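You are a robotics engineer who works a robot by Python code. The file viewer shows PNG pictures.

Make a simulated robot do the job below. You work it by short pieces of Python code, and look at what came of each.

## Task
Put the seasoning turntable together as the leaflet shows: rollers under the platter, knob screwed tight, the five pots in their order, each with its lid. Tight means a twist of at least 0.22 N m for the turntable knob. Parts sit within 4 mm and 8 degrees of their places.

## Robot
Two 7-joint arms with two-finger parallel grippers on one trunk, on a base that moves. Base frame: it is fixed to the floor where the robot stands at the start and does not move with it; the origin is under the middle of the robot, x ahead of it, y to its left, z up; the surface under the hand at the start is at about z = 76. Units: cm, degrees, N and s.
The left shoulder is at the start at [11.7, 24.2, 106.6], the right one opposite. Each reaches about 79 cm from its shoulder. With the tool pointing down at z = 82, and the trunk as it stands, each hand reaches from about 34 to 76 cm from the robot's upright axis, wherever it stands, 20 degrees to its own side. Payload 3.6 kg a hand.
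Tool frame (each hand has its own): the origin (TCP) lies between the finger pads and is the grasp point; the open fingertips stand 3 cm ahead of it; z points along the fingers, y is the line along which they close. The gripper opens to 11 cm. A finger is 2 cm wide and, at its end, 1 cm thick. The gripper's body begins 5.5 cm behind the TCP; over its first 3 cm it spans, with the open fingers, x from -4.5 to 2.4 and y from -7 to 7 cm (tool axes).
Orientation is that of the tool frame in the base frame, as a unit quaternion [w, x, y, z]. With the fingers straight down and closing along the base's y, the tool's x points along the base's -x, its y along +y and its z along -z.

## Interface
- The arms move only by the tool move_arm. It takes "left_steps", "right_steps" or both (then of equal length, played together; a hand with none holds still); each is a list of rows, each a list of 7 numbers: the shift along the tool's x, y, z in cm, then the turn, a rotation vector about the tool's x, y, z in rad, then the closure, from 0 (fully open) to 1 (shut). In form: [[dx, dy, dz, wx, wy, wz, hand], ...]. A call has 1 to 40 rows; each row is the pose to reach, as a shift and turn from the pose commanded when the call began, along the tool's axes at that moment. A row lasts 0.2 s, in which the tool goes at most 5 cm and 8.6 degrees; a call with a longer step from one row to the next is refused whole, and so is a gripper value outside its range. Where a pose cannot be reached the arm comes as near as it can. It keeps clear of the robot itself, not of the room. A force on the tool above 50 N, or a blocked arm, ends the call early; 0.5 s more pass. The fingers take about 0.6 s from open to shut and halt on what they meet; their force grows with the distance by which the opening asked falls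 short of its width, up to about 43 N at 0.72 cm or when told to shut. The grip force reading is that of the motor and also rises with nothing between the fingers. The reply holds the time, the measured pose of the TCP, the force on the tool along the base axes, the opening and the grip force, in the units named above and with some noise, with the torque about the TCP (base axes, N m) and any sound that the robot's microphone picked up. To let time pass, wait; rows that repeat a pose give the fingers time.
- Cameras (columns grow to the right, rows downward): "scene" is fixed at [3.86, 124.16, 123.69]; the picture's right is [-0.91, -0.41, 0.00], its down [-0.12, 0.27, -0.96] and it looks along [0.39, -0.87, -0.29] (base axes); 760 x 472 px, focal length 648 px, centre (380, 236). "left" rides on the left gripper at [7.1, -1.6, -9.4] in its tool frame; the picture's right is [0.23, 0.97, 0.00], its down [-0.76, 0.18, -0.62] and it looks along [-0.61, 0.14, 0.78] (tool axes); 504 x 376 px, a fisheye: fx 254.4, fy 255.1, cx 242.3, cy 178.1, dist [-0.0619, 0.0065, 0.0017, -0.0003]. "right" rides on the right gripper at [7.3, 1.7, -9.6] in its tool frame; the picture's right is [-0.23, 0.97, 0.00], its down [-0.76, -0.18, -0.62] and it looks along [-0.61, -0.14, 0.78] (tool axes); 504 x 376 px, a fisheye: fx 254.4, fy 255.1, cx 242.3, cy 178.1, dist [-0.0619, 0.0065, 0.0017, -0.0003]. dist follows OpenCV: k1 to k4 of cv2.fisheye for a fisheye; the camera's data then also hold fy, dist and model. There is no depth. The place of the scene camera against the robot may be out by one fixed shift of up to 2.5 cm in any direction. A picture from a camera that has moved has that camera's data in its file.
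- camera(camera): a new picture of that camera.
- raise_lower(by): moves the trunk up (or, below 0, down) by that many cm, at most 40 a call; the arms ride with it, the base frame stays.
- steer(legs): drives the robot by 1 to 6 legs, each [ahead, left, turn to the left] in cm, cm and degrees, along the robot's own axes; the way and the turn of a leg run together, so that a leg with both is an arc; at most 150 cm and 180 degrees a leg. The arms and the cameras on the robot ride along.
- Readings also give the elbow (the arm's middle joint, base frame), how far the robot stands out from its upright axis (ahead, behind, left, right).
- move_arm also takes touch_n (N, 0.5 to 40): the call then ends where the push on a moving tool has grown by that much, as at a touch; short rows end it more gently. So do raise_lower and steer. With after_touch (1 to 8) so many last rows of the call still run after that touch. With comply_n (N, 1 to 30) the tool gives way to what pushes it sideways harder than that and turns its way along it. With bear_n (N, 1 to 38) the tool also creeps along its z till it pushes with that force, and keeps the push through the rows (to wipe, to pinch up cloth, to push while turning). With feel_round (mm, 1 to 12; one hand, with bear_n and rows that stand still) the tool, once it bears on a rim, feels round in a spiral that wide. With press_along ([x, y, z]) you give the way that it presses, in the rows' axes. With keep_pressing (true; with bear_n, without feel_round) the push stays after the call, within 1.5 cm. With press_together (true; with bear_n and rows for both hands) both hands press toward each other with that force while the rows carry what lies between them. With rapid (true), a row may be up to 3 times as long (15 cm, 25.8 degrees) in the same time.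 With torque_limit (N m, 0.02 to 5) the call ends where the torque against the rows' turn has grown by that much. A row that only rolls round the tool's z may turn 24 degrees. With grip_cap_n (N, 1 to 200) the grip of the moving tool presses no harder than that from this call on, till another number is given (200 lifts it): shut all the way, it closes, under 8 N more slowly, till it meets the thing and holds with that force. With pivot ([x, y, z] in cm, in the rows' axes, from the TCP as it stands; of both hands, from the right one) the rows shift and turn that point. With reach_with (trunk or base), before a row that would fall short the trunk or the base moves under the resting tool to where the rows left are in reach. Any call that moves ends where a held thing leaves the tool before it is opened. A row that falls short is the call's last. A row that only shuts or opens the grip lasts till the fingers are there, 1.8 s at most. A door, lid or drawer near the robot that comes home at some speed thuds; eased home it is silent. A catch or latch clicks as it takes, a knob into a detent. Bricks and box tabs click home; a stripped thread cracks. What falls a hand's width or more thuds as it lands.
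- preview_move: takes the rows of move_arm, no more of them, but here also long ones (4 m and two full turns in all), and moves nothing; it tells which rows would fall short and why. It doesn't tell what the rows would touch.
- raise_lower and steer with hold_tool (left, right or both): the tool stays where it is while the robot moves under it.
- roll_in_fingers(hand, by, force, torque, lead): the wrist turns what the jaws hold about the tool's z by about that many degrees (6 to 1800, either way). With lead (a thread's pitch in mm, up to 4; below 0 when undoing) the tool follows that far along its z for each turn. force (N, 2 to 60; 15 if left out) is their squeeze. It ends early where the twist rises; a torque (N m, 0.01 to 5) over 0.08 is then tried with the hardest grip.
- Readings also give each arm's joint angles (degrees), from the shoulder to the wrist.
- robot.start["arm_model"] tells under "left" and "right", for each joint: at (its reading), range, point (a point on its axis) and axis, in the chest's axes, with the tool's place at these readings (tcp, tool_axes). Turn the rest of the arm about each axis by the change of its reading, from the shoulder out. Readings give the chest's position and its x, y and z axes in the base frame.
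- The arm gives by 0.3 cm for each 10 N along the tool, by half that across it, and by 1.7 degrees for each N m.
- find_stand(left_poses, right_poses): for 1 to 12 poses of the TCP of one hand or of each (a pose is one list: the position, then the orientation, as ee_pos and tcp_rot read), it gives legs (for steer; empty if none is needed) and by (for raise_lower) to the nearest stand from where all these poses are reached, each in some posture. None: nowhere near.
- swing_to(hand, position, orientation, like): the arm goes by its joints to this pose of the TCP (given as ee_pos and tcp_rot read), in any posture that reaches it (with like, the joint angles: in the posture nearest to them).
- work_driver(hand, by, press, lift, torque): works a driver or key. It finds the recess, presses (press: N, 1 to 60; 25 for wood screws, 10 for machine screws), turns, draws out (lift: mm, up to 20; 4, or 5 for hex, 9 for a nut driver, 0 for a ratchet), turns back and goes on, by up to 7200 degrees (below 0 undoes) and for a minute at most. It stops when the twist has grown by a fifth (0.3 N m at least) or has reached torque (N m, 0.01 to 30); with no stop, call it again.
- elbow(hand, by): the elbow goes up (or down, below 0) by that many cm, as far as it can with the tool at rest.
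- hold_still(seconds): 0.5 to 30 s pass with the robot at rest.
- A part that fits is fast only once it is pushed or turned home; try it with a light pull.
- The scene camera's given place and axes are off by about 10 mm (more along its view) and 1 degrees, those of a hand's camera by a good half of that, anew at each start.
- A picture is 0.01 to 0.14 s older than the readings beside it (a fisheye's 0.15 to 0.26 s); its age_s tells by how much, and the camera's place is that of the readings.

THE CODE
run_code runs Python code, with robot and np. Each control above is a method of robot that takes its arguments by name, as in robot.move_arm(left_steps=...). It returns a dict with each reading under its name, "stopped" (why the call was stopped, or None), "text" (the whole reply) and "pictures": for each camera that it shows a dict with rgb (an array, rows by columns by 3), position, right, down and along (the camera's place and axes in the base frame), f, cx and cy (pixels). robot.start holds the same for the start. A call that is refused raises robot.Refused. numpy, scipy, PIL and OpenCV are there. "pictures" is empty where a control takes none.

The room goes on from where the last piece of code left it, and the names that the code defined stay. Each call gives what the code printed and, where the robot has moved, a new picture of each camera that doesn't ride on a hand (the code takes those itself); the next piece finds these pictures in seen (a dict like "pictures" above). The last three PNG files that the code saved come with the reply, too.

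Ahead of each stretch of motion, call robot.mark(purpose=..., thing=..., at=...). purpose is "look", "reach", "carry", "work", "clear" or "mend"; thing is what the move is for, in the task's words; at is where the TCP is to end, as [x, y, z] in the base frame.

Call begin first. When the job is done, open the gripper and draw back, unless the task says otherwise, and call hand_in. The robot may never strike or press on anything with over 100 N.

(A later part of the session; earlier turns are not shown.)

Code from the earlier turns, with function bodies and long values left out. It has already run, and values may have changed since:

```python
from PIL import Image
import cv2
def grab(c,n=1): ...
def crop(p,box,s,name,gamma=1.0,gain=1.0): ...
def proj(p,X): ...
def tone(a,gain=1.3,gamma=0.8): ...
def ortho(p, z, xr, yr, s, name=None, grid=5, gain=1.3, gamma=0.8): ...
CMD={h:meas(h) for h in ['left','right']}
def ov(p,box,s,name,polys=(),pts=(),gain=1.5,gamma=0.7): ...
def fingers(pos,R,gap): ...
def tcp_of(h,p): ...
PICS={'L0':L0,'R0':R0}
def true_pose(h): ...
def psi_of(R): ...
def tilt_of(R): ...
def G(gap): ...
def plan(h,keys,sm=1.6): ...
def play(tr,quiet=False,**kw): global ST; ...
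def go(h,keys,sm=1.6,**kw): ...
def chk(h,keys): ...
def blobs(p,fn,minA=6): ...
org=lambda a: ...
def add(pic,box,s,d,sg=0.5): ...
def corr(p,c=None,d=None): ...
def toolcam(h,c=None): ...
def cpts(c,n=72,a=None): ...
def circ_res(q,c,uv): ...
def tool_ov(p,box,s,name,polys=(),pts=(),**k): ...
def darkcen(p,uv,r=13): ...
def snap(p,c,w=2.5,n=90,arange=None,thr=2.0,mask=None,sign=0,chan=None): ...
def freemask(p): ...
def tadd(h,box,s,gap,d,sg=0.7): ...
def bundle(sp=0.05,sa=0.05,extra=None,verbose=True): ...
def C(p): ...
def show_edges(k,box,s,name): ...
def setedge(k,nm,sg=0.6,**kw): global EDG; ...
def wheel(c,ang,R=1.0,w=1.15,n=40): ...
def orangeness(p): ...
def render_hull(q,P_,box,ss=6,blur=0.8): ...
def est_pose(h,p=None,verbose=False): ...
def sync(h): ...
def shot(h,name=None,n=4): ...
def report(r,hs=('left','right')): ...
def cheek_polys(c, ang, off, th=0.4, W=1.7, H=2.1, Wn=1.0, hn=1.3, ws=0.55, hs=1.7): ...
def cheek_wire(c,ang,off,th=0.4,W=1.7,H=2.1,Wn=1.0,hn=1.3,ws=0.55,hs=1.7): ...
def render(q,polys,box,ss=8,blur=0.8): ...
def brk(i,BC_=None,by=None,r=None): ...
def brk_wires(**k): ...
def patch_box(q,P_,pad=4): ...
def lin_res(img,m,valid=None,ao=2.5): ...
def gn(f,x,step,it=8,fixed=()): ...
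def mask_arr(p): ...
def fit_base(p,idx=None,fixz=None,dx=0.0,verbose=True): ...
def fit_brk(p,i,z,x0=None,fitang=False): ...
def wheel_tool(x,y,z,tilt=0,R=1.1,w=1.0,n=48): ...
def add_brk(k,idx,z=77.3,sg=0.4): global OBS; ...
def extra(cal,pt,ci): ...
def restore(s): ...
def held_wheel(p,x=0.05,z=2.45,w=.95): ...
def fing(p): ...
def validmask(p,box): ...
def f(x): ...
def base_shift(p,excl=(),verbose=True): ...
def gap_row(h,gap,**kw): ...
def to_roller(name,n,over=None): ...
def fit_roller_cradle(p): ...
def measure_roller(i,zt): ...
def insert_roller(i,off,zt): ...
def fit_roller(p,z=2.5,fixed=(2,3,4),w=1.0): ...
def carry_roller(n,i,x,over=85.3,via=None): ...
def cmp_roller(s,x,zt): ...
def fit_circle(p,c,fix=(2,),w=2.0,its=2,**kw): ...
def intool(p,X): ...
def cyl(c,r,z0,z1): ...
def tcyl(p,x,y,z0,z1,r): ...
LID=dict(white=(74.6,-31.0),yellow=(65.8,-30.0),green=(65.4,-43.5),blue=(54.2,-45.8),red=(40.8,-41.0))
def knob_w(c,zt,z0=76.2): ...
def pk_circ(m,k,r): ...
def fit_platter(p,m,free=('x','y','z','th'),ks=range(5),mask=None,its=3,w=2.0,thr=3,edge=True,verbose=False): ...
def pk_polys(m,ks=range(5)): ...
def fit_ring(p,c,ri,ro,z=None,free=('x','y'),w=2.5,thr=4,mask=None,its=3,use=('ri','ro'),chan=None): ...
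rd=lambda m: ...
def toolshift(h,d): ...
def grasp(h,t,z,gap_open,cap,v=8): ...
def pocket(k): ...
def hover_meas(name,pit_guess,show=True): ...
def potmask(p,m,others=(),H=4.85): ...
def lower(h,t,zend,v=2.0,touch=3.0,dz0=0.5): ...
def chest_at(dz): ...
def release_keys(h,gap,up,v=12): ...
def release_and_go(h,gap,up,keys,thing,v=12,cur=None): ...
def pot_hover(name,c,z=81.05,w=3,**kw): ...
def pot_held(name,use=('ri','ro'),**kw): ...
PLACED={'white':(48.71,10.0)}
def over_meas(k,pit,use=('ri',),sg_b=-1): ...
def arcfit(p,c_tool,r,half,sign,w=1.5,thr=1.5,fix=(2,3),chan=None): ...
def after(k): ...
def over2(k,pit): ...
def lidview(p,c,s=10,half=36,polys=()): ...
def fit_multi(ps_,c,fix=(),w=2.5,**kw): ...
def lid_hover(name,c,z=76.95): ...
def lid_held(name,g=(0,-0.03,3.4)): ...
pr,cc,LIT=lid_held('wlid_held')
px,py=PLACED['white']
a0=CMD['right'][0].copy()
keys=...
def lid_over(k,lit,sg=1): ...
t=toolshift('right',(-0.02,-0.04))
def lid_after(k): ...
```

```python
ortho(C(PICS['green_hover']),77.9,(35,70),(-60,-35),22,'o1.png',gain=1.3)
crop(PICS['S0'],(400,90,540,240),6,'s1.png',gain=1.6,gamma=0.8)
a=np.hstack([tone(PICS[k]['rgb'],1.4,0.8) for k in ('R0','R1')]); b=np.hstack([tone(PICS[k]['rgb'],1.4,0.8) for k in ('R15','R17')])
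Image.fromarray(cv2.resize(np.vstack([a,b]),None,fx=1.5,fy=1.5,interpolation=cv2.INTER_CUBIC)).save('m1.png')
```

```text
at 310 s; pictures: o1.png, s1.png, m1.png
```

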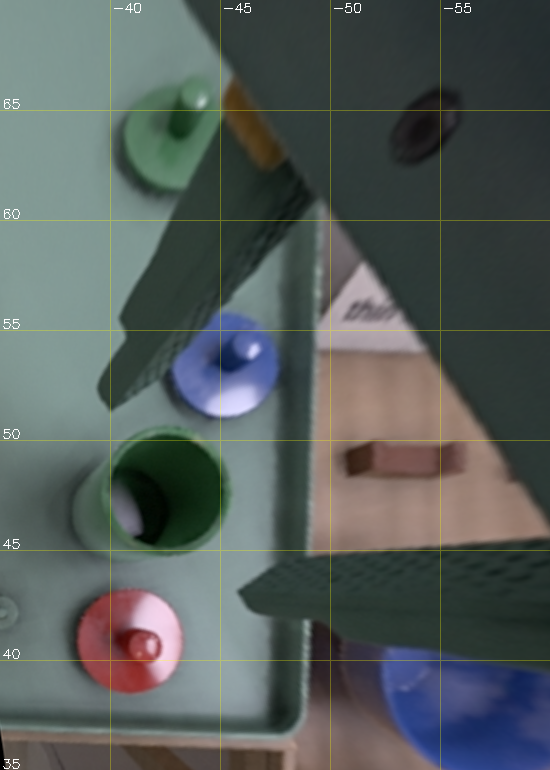

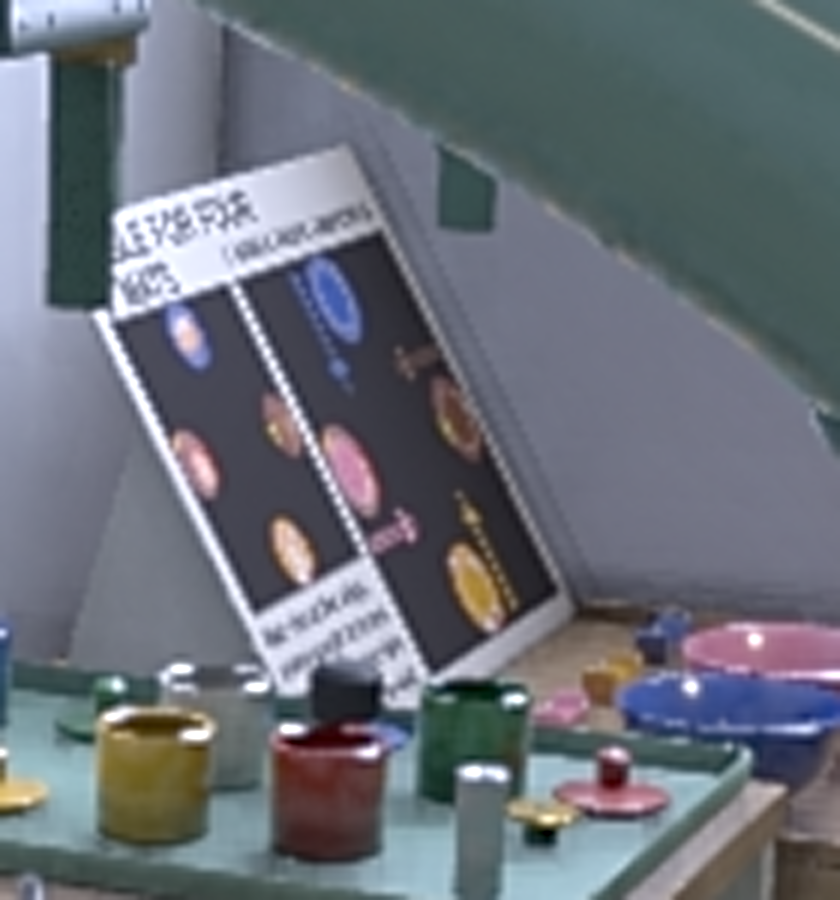

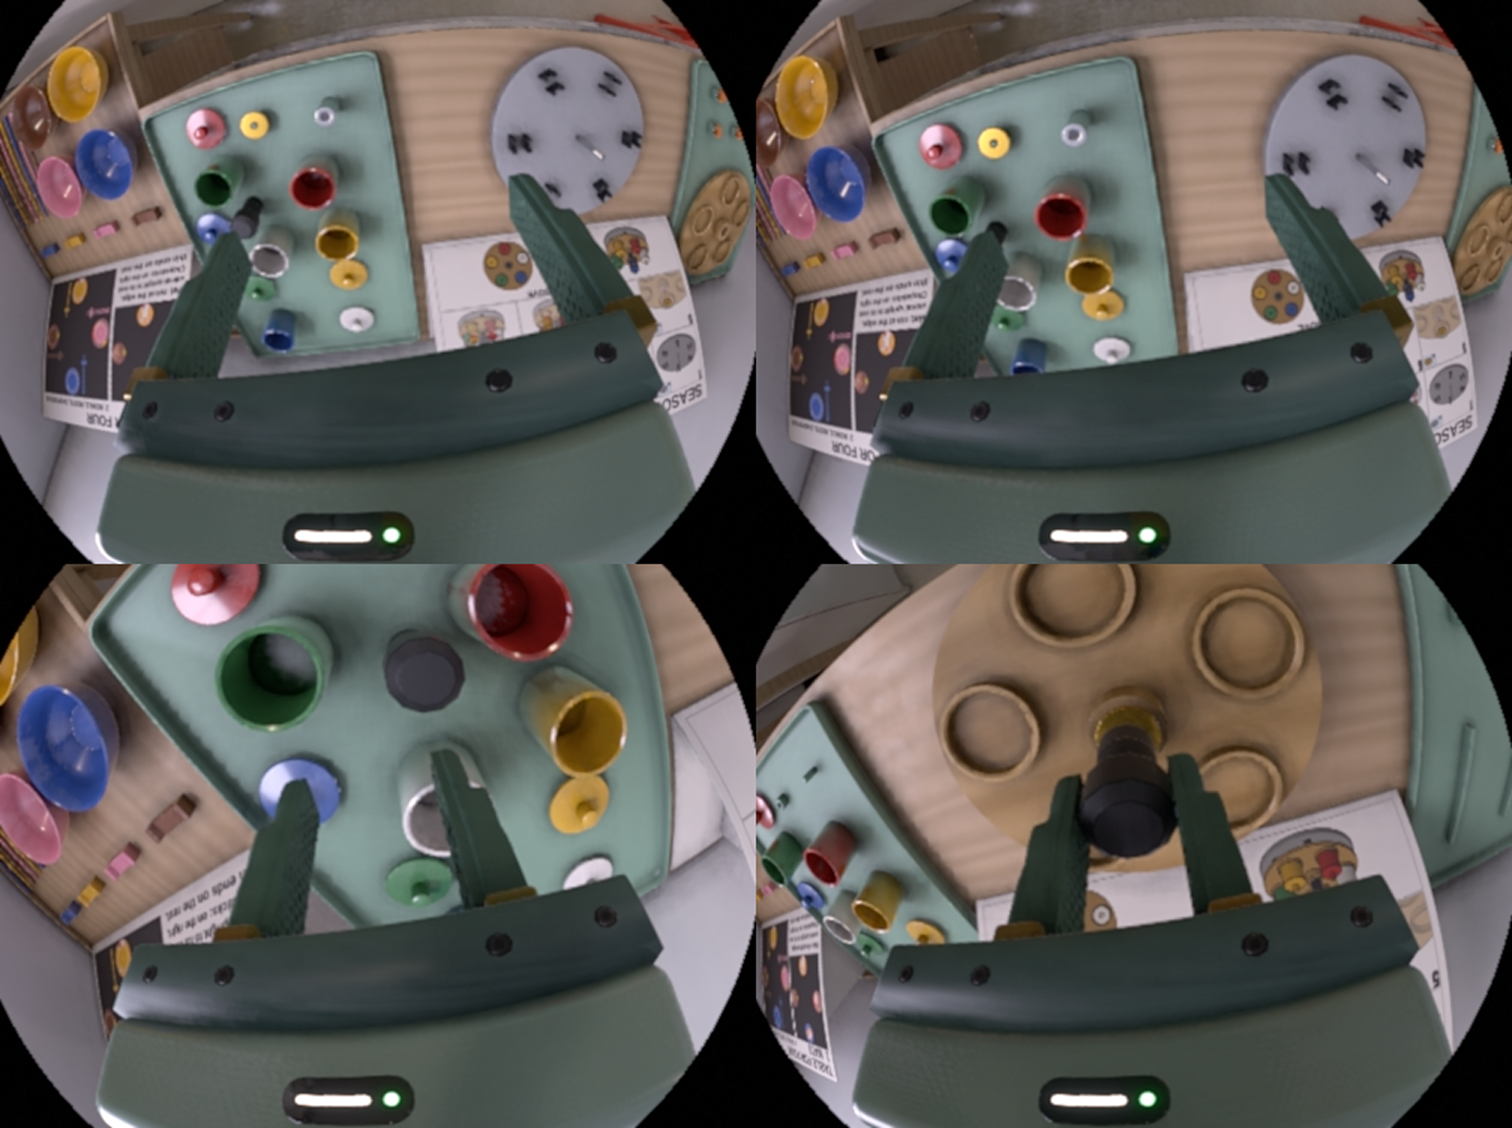

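```python
a0=release_and_go('right',3.0,4,None,'white lid')
gx,gy=LID['blue']
robot.mark(purpose='reach',thing='blue lid',at=[gx,gy,80.5])
keys=[dict(p=a0+[0,0,3.0],v=10),dict(p=a0+[0.2,-1.8,4.2],v=14),dict(p=[50.5,-8,93.4],v=24,psi=-237),dict(p=[gx-0.2,gy+2.2,87.0],psi=-245,v=24,gap=3.0),dict(p=[gx,gy,85.0],v=12),dict(p=[gx,gy,83.3],v=8)]
print(chk('right',keys))
r=go('right',keys)
def lid_hover(name,c,z=77.05):
    pr=shot('right',name)
    cc,nn,err=fit_circle(pr,[c[0],c[1],z,2.55],fix=(2,3),w=3.5,n=72,thr=4,mask=freemask(pr),its=3); it=intool(pr,cc[:3]); print(cc,nn,err,it)
    c2,nn,err=fit_circle(pr,cc,fix=(3,),w=1.5,n=72,thr=4,mask=freemask(pr)); print('z free',c2,nn,err,intool(pr,c2[:3]))
    ov(C(pr),(180,50,320,190),6,'r2.png',[cpts(cc),(cpts([cc[0],cc[1],77.2,.68]),(255,0,255)),(cpts([cc[0],cc[1],78.65,.68]),(0,255,255))],gain=1.3); crop(pr,(0,0,504,376),2,'r1.png',gain=1.3,gamma=0.8)
    ps=grab('scene',8); ps['h']='scene'
    crop(ps,(345,205,465,275),9,'s1.png',gain=1.6,gamma=0.75)
    return pr,cc,it
pr,cc,it=lid_hover('blid_hover',(gx,gy))
```

```text
(18, 'every row is in reach')
t 314.1 stopped: None
 cam [ 54.07 -46.1   83.37] [-0.29  0.03] 115.19  ee [ 54.08 -46.14  83.28] [-0.25  0.03] 115.16  fk [ 54.14 -46.08  83.49] [-0.12  0.05] 115.16
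right pos [ 54.09 -46.11  83.36] psi 115.2 tilt [-0.24  0.03] err [-0.03 -0.26  0.06] F [-0.8, 0.1, 0.0] M [0.03, -0.02, -0.02] gap 2.95 gF 0.0 q [127.9, 76.7, -91.1, 98.0, -129.8, 126.0, 42.1]
[ 54.15 -45.63  77.05   2.55] 48 0.47 [-0.39 -0.28  6.31]
z free [ 54.14 -45.5   76.7    2.55] 49 0.15 [-0.52 -0.33  6.66]
at 314 s; pictures: scene, r2.png, r1.png, s1.png
```

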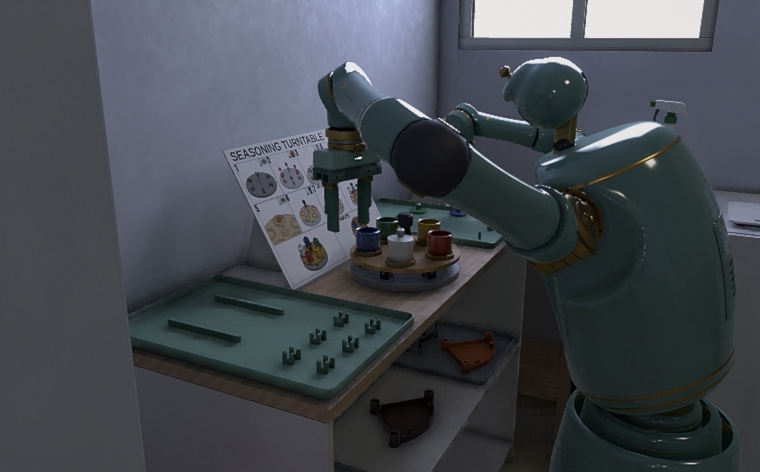

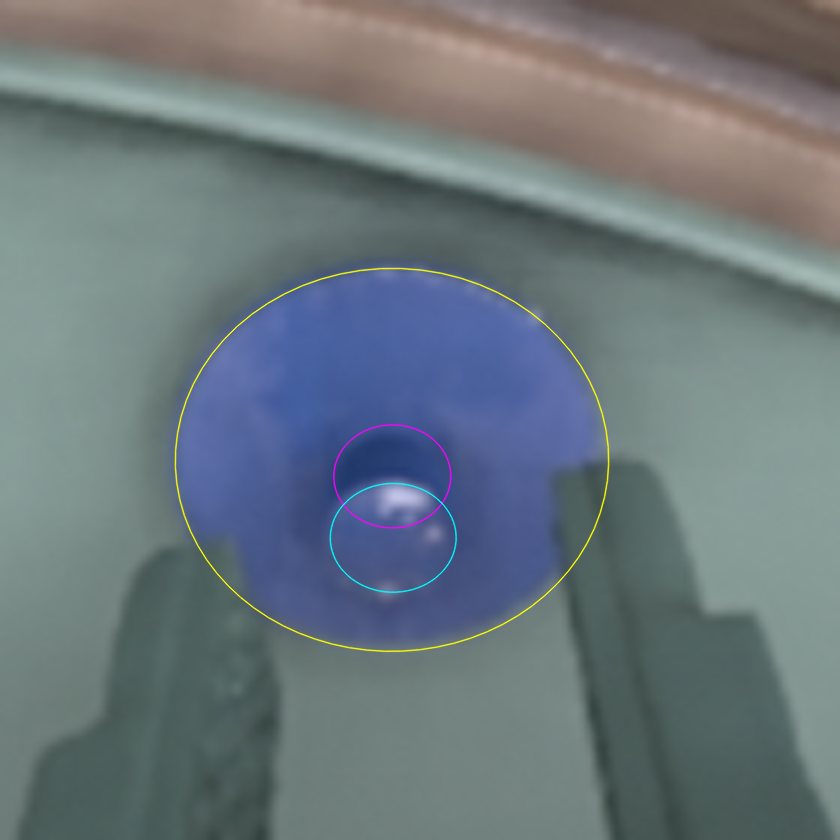

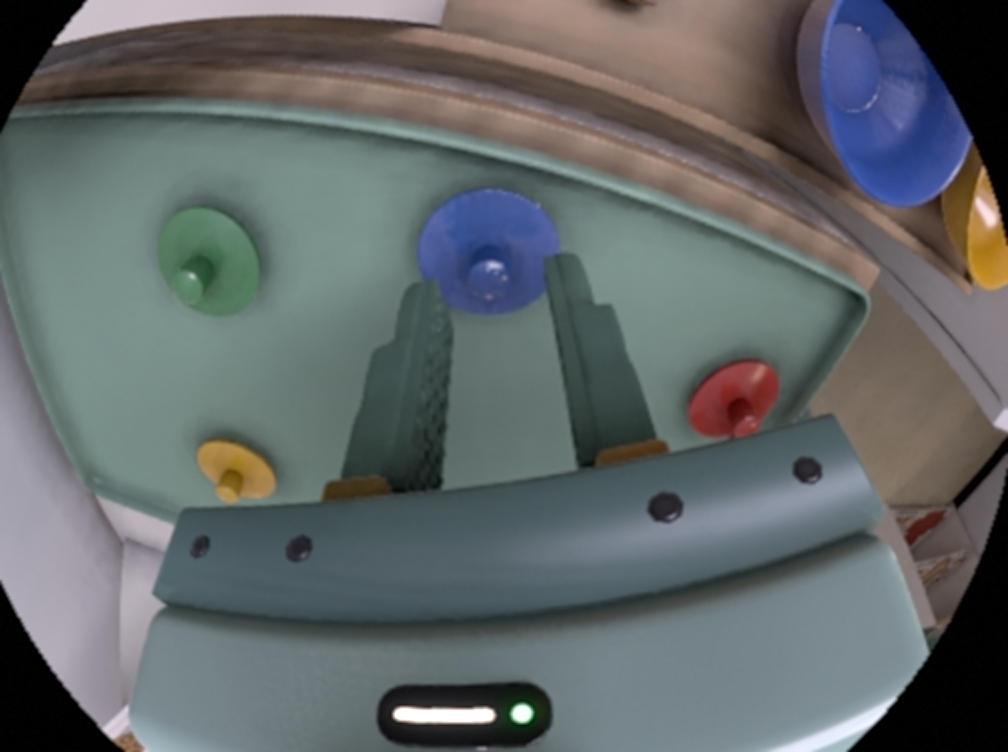

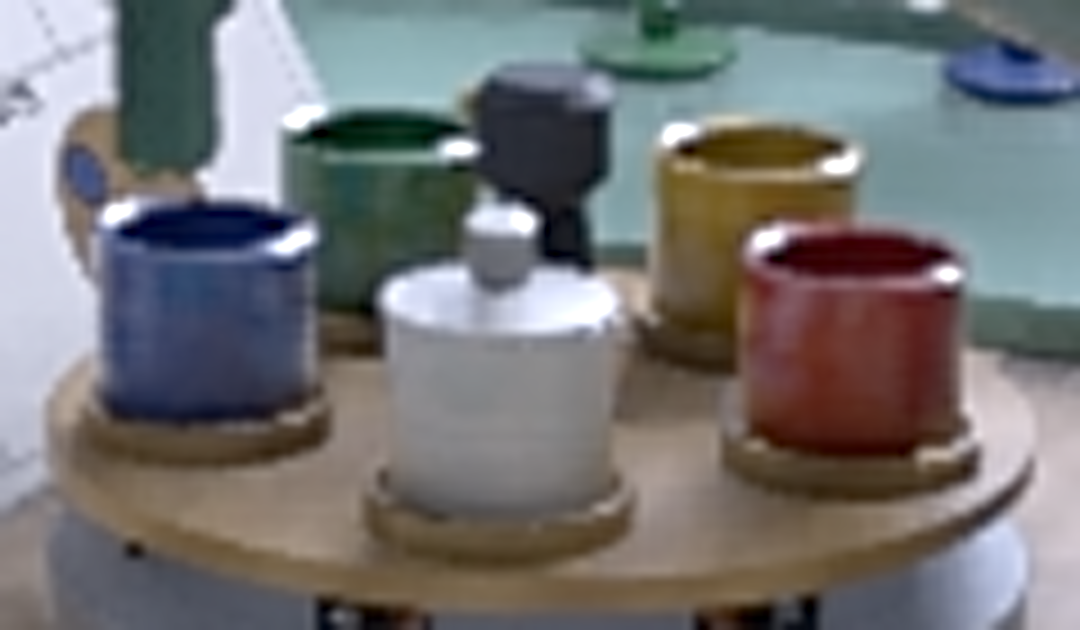

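```python
t=toolshift('right',(-0.38,-0.25))
robot.mark(purpose='reach',thing='blue lid',at=[54.15,-45.65,80.5])
r=grasp('right',t,80.47,2.8,20,v=5)
pr,cc,LIT=lid_held('blid_held',(0,-0.03,3.5))
```

```text
t 316.7 stopped: None
 cam [ 54.14 -45.44  80.48] [-0.34  0.11] 115.10  ee [ 54.07 -45.42  80.51] [-0.13  0.22] 115.07  fk [ 54.18 -45.51  80.69] [0.05 0.1 ] 115.06
right pos [ 54.12 -45.45  80.54] psi 115.1 tilt [-0.17  0.15] err [-0.06 -0.05  0.07] F [0.4, 1.1, 0.7] M [0.03, -0.02, 0.04] gap 1.39 gF 17.8 q [123.1, 77.3, -90.4, 99.9, -127.6, 119.7, 47.0]
[ 54.14 -45.41  76.9    2.55] 52 0.18 [-0.01 -0.04  3.64]
at 317 s; pictures: scene, r2.png
```

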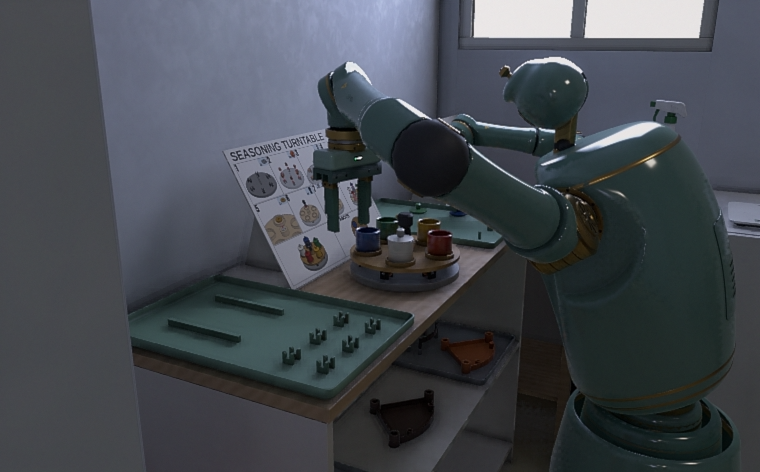

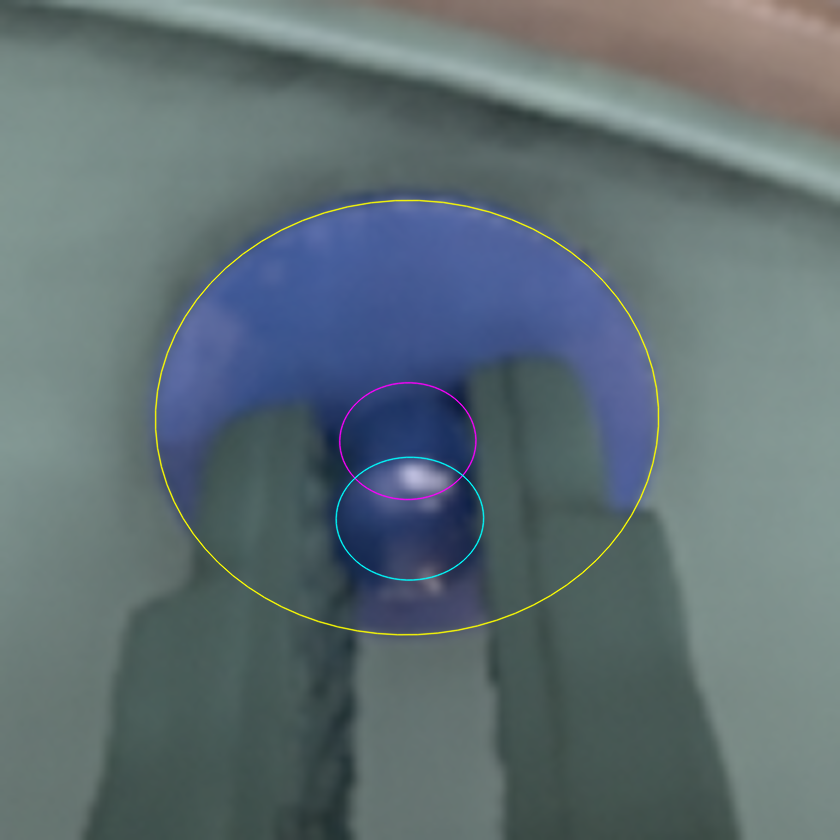

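```python
px,py=PLACED['blue']; a0=CMD['right'][0].copy()
keys=[dict(p=a0+[0,0.1,3.2],v=10),dict(p=[56.5,-22,90.5],v=22,psi=-225),dict(p=[57.6,-7,92.8],v=24,psi=-210),dict(p=[px,py-0.8,92.6],v=20,psi=-200),dict(p=[px,py,91.8],v=10),dict(p=[px,py,90.9],v=6)]
print(chk('right',keys))
robot.mark(purpose='carry',thing='blue lid',at=[px,py,89.1])
r=go('right',keys)
pr,ps=lid_over('blue',np.array([0.03,-0.04,3.54]))
```

```text
(17, 'every row is in reach')
t 320.4 stopped: None
 cam [57.23  6.84 90.99] [-0.24 -0.08] 160.02  ee [57.25  6.79 90.91] [-0.13 -0.09] 159.96  fk [57.21  6.79 90.97] [-0.16 -0.05] 160.09
right pos [57.23  6.81 90.95] psi 160.0 tilt [-0.18 -0.08] err [-0.06  0.09  0.05] F [0.5, -0.4, -0.7] M [-0.01, -0.02, 0.02] gap 1.38 gF 17.6 q [132.6, -3.4, -84.6, 67.9, -119.0, 125.1, 49.5]
lid [ 0.12 -0.02  3.54] 36 0.3
pot expected [0.1  0.05 5.53]
inner (array([ 0.15, -0.05,  5.53]), np.float64(2.16), 38, 0.15)
outer (array([-0.  , -0.01,  5.54]), np.float64(2.49), 15, 0.18)
at 320 s; pictures: scene, r1.png, r2.png, s1.png
```

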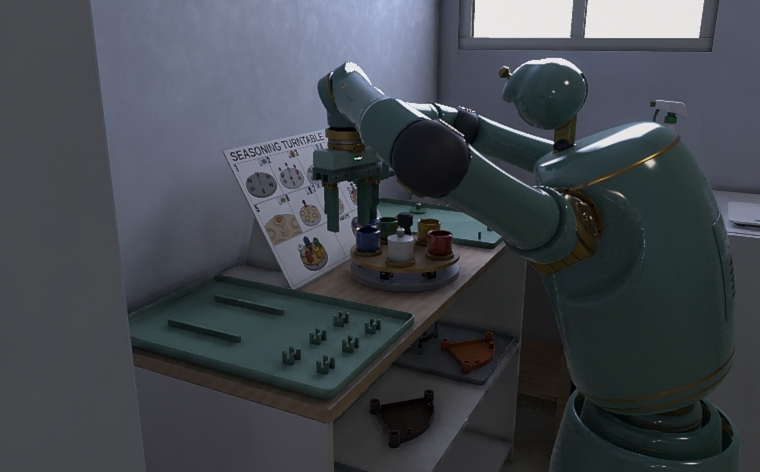

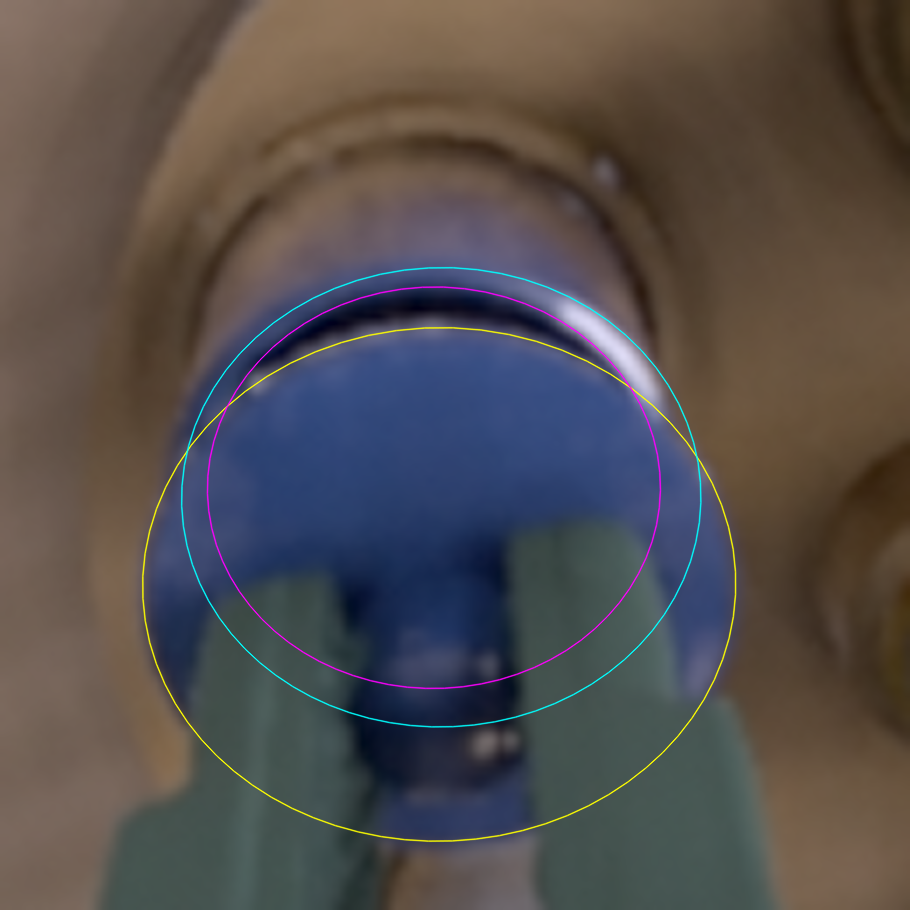

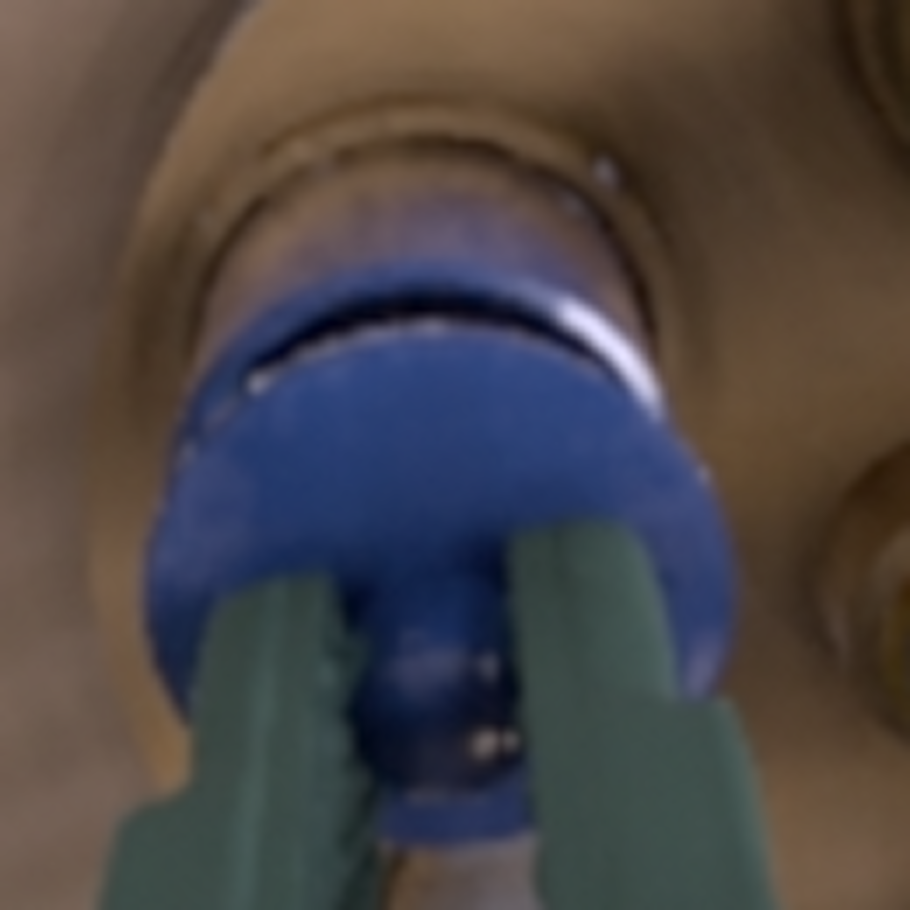

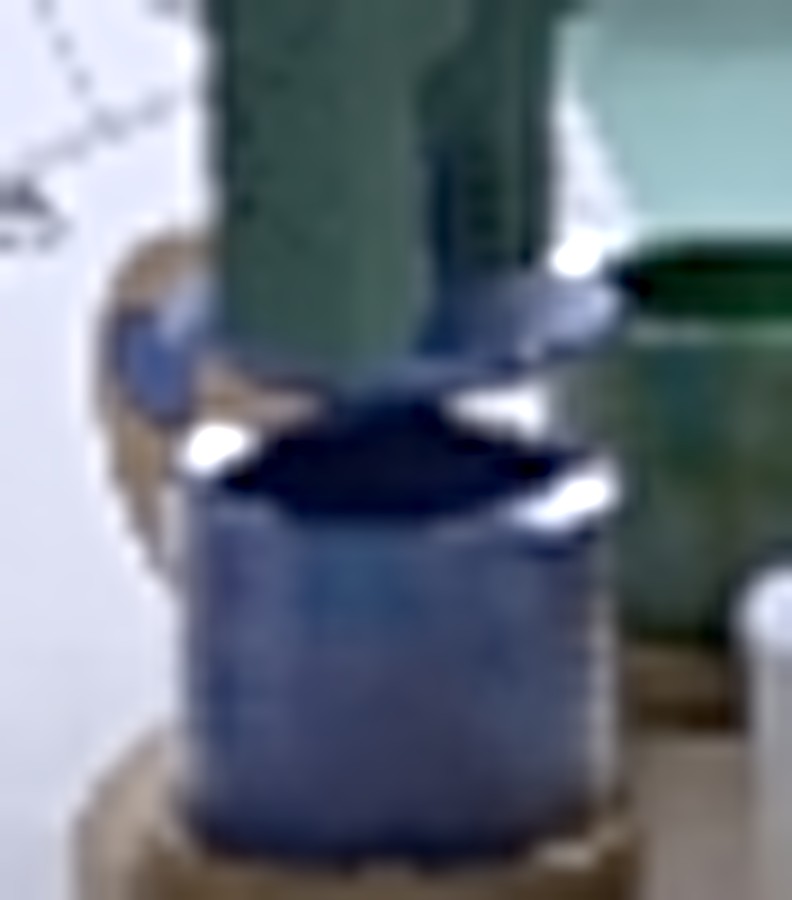

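```python
t=toolshift('right',(0.02,-0.01))
r=lower('right',t,88.5,v=1.4,dz0=0.4,touch=7)
pr,ps=lid_after('blue')
```

```text
t 322.9 stopped: stopped in row 10 (right hand): the force on the tool changed by as much as was asked; the commanded pose now lies on the row's line, as far along as the tool got
 cam [57.26  6.64 89.2 ] [-0.23 -0.04] 159.94  ee [57.32  6.74 89.13] [-0.13 -0.09] 159.96  fk [57.27  6.66 89.29] [-0.04  0.  ] 159.95
right pos [57.29  6.69 89.2 ] psi 160.0 tilt [-0.15 -0.05] err [-0.03 -0.04  0.7 ] F [0.1, 1.2, -0.2] M [0.01, -0.02, -0.01] gap 1.38 gF 16.9 q [130.5, -2.6, -84.8, 70.0, -119.7, 123.3, 51.6]
{'stopped in row 10 (right hand)': "the force on the tool changed by as much as was asked; the commanded pose now lies on the row's line, as far along as the tool got"}
lid [57.36  6.69 85.68  2.55] 51 0.23 [ 0.08 -0.03  3.51]
at 323 s; pictures: scene, s1.png, r2.png
```

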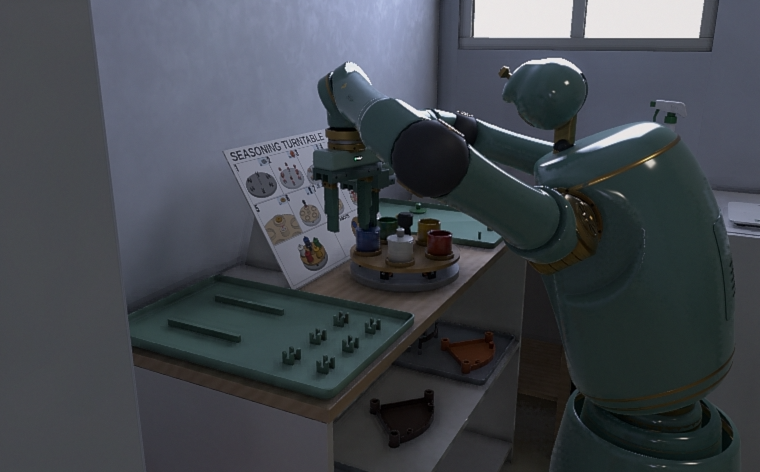

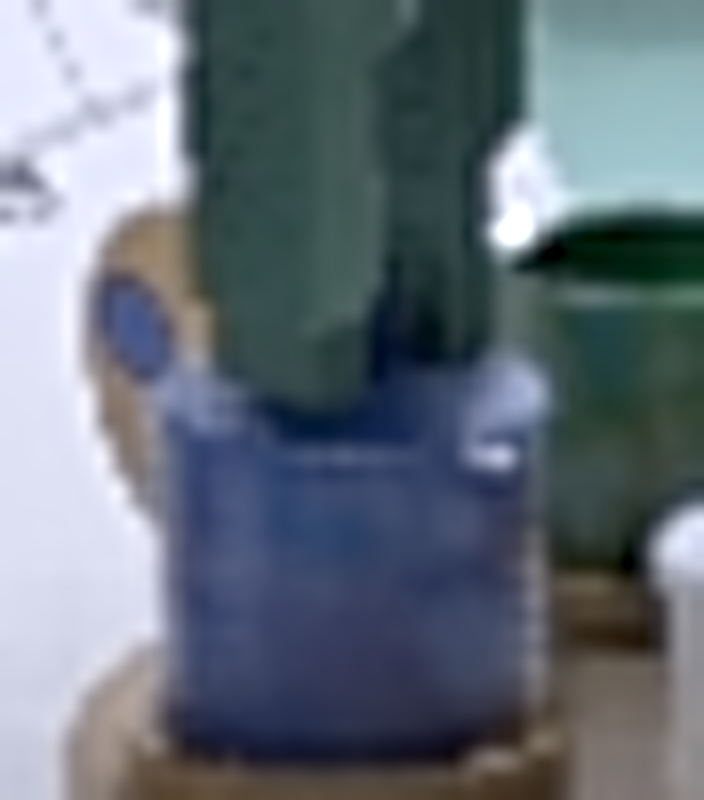

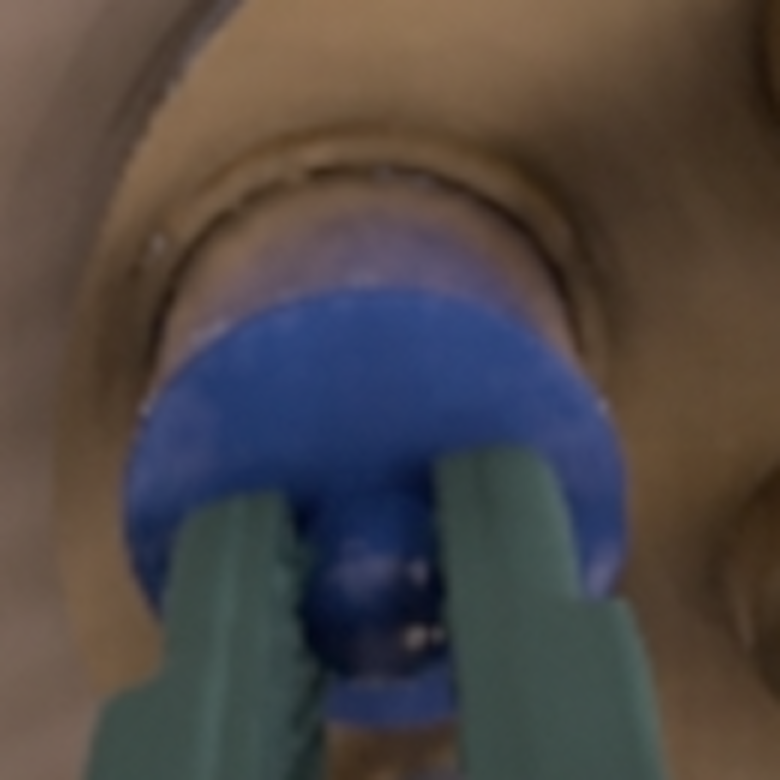

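```python
a0=release_and_go('right',3.0,3,None,'blue lid')
gx,gy=65.3,-43.4
robot.mark(purpose='reach',thing='green lid',at=[gx,gy,80.5])
keys=[dict(p=a0+[0,0,2.6],v=10),dict(p=a0+[0.1,-1.8,3.5],v=14),dict(p=[58.5,-15,92.3],v=24,psi=-185),dict(p=[gx-0.5,gy+2.2,87.0],psi=-162,v=24,gap=3.0),dict(p=[gx,gy,85.0],psi=-160,v=12),dict(p=[gx,gy,83.3],v=8)]
print(chk('right',keys))
r=go('right',keys)
pr,cc,it=lid_hover('glid_hover',(gx,gy))
```

```text
(16, 'every row is in reach')
t 326.9 stopped: None
 cam [ 65.2  -43.64  83.21] [-0.05 -0.15] -160.01  ee [ 65.45 -43.54  83.26] [0. 0.] -160.19  fk [ 65.26 -43.62  83.31] [ 0.02 -0.02] -160.06
right pos [ 65.31 -43.6   83.25] psi -160.1 tilt [-0.02 -0.06] err [ 0.01 -0.2  -0.05] F [-0.1, -0.3, 0.0] M [0.0, 0.04, -0.03] gap 2.95 gF 0.0 q [134.2, 54.3, -106.8, 69.9, -116.6, 113.4, -43.0]
[ 65.28 -43.5   77.05   2.55] 44 0.4 [ 0.01 -0.11  6.2 ]
z free [ 65.14 -43.54  76.61   2.55] 50 0.15 [-0.14 -0.12  6.64]
at 327 s; pictures: scene, r2.png, r1.png, s1.png
```

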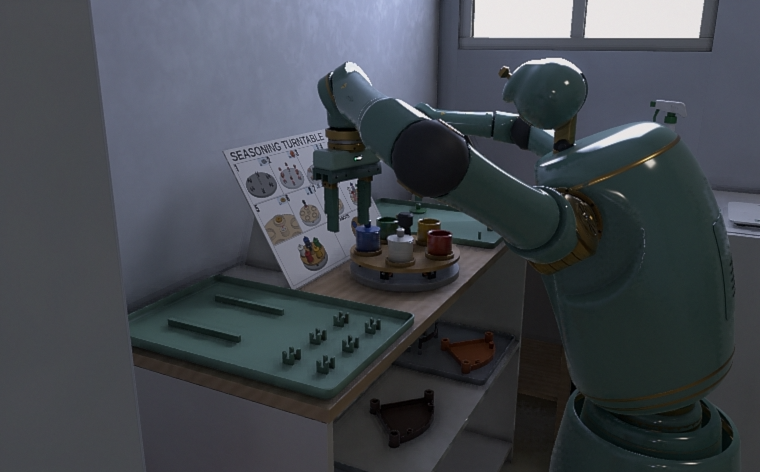

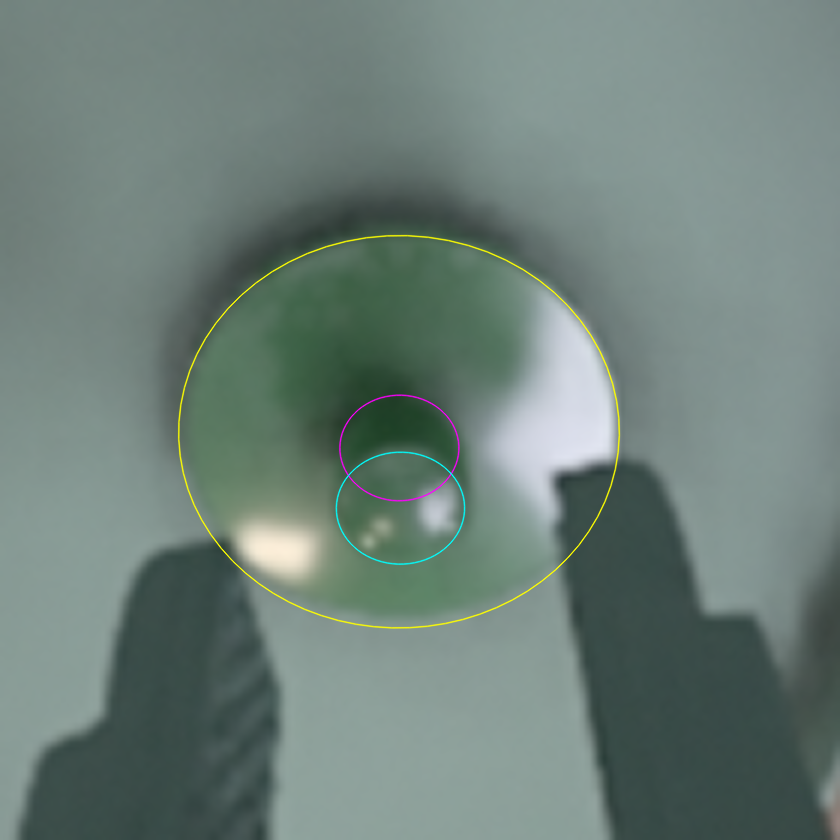

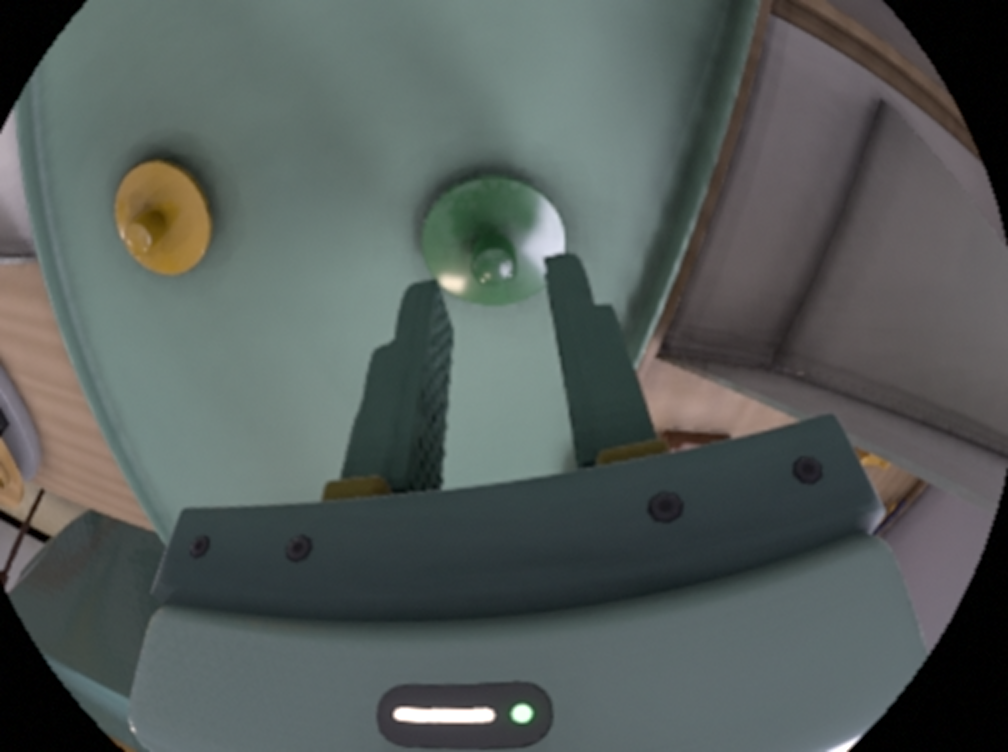

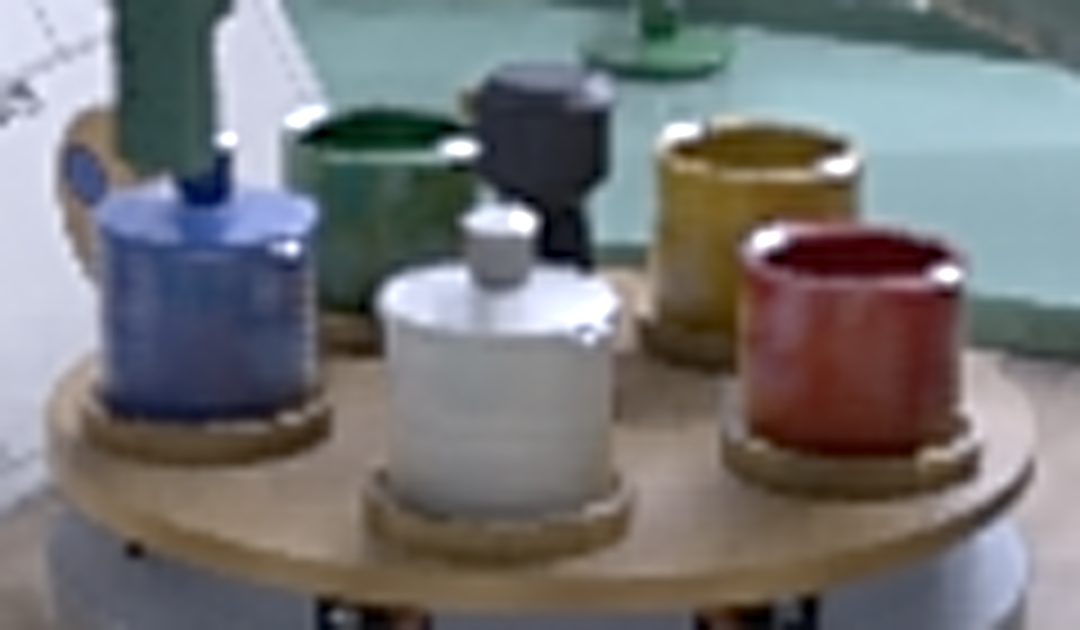

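```python
t=toolshift('right',(0.02,-0.07))
robot.mark(purpose='reach',thing='green lid',at=[65.28,-43.5,80.5])
r=grasp('right',t,80.53,2.8,20,v=5)
pr,cc,LIT=lid_held('glid_held',(0,-0.03,3.5))
```

```text
t 329.7 stopped: None
 cam [ 65.43 -43.38  80.62] [-0.05 -0.07] -160.07  ee [ 65.61 -43.34  80.65] [-0.02  0.11] -160.08  fk [ 65.4  -43.39  80.69] [0.04 0.02] -159.95
right pos [ 65.49 -43.37  80.65] psi -160.0 tilt [-0.02  0.02] err [ 0.2  -0.04  0.12] F [-0.4, 0.2, -0.6] M [-0.03, 0.0, 0.01] gap 1.37 gF 17.5 q [130.6, 54.8, -105.7, 71.0, -116.0, 109.6, -40.4]
[ 65.22 -43.39  76.93   2.55] 41 0.12 [-0.27 -0.07  3.72]
at 330 s; pictures: scene, r2.png
```

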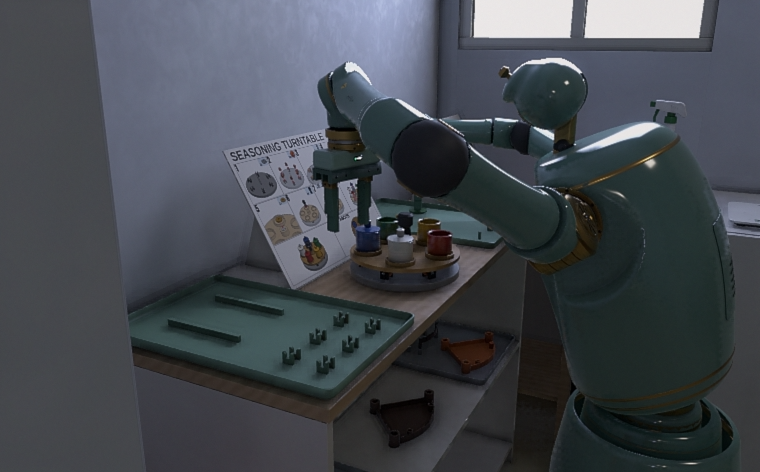

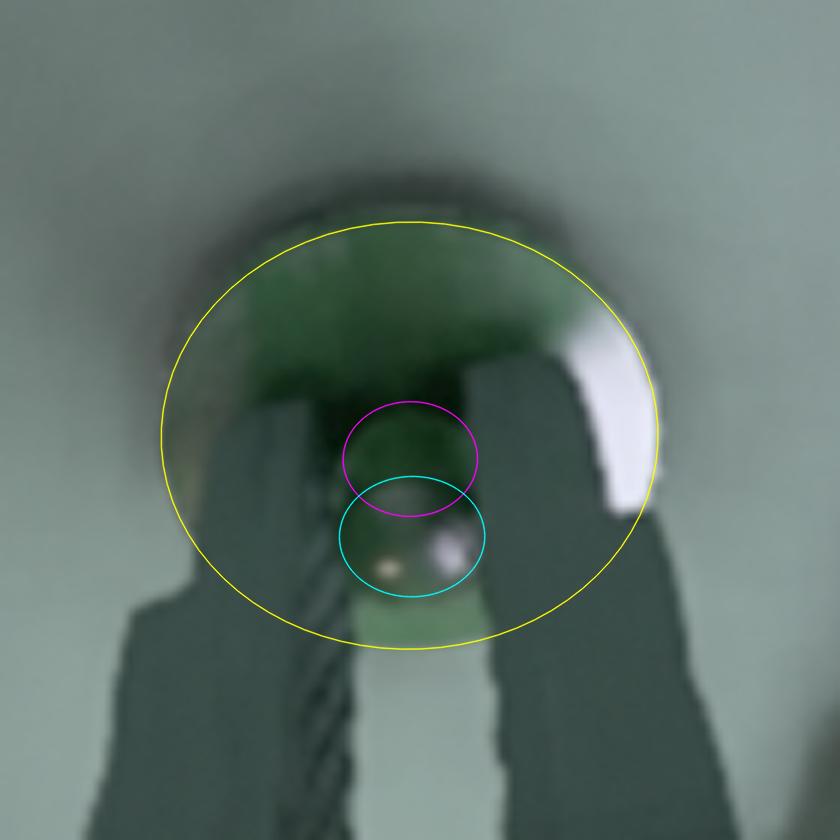

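```python
px,py=57.03,-2.2; a0=CMD['right'][0].copy()
keys=[dict(p=a0+[0,0.1,3.2],v=10),dict(p=[59.5,-24,90.0],v=22,psi=-155),dict(p=[px+0.1,py-1.5,92.6],v=24,psi=-150),dict(p=[px,py,91.9],v=10),dict(p=[px,py,91.0],v=6)]
print(chk('right',keys))
robot.mark(purpose='carry',thing='green lid',at=[px,py,89.2])
r=go('right',keys)
pr,ps=lid_over('green',np.array([-0.18,-0.05,3.63]))
```

```text
(14, 'every row is in reach')
t 332.8 stopped: None
 cam [57.02 -2.25 90.72] [-0.06  0.04] -150.09  ee [57.1  -2.3  90.71] [0. 0.] -150.09  fk [57.1  -2.29 90.88] [0.01 0.09] -150.01
right pos [57.07 -2.28 90.75] psi -150.1 tilt [-0.02  0.04] err [ 0.04 -0.08 -0.25] F [0.0, 0.0, 0.0] M [0.02, -0.02, 0.03] gap 1.37 gF 17.6 q [135.7, 13.7, -89.4, 85.3, -111.0, 119.5, 2.3]
lid [-0.18 -0.04  3.63] 30 0.25
pot expected [-0.13 -0.11  5.33]
inner (array([-0.07, -0.09,  5.33]), np.float64(2.16), 31, 0.28)
outer (array([ 0.12, -0.13,  5.33]), np.float64(2.49), 10, 0.31)
at 333 s; pictures: scene, r1.png, r2.png, s1.png
```

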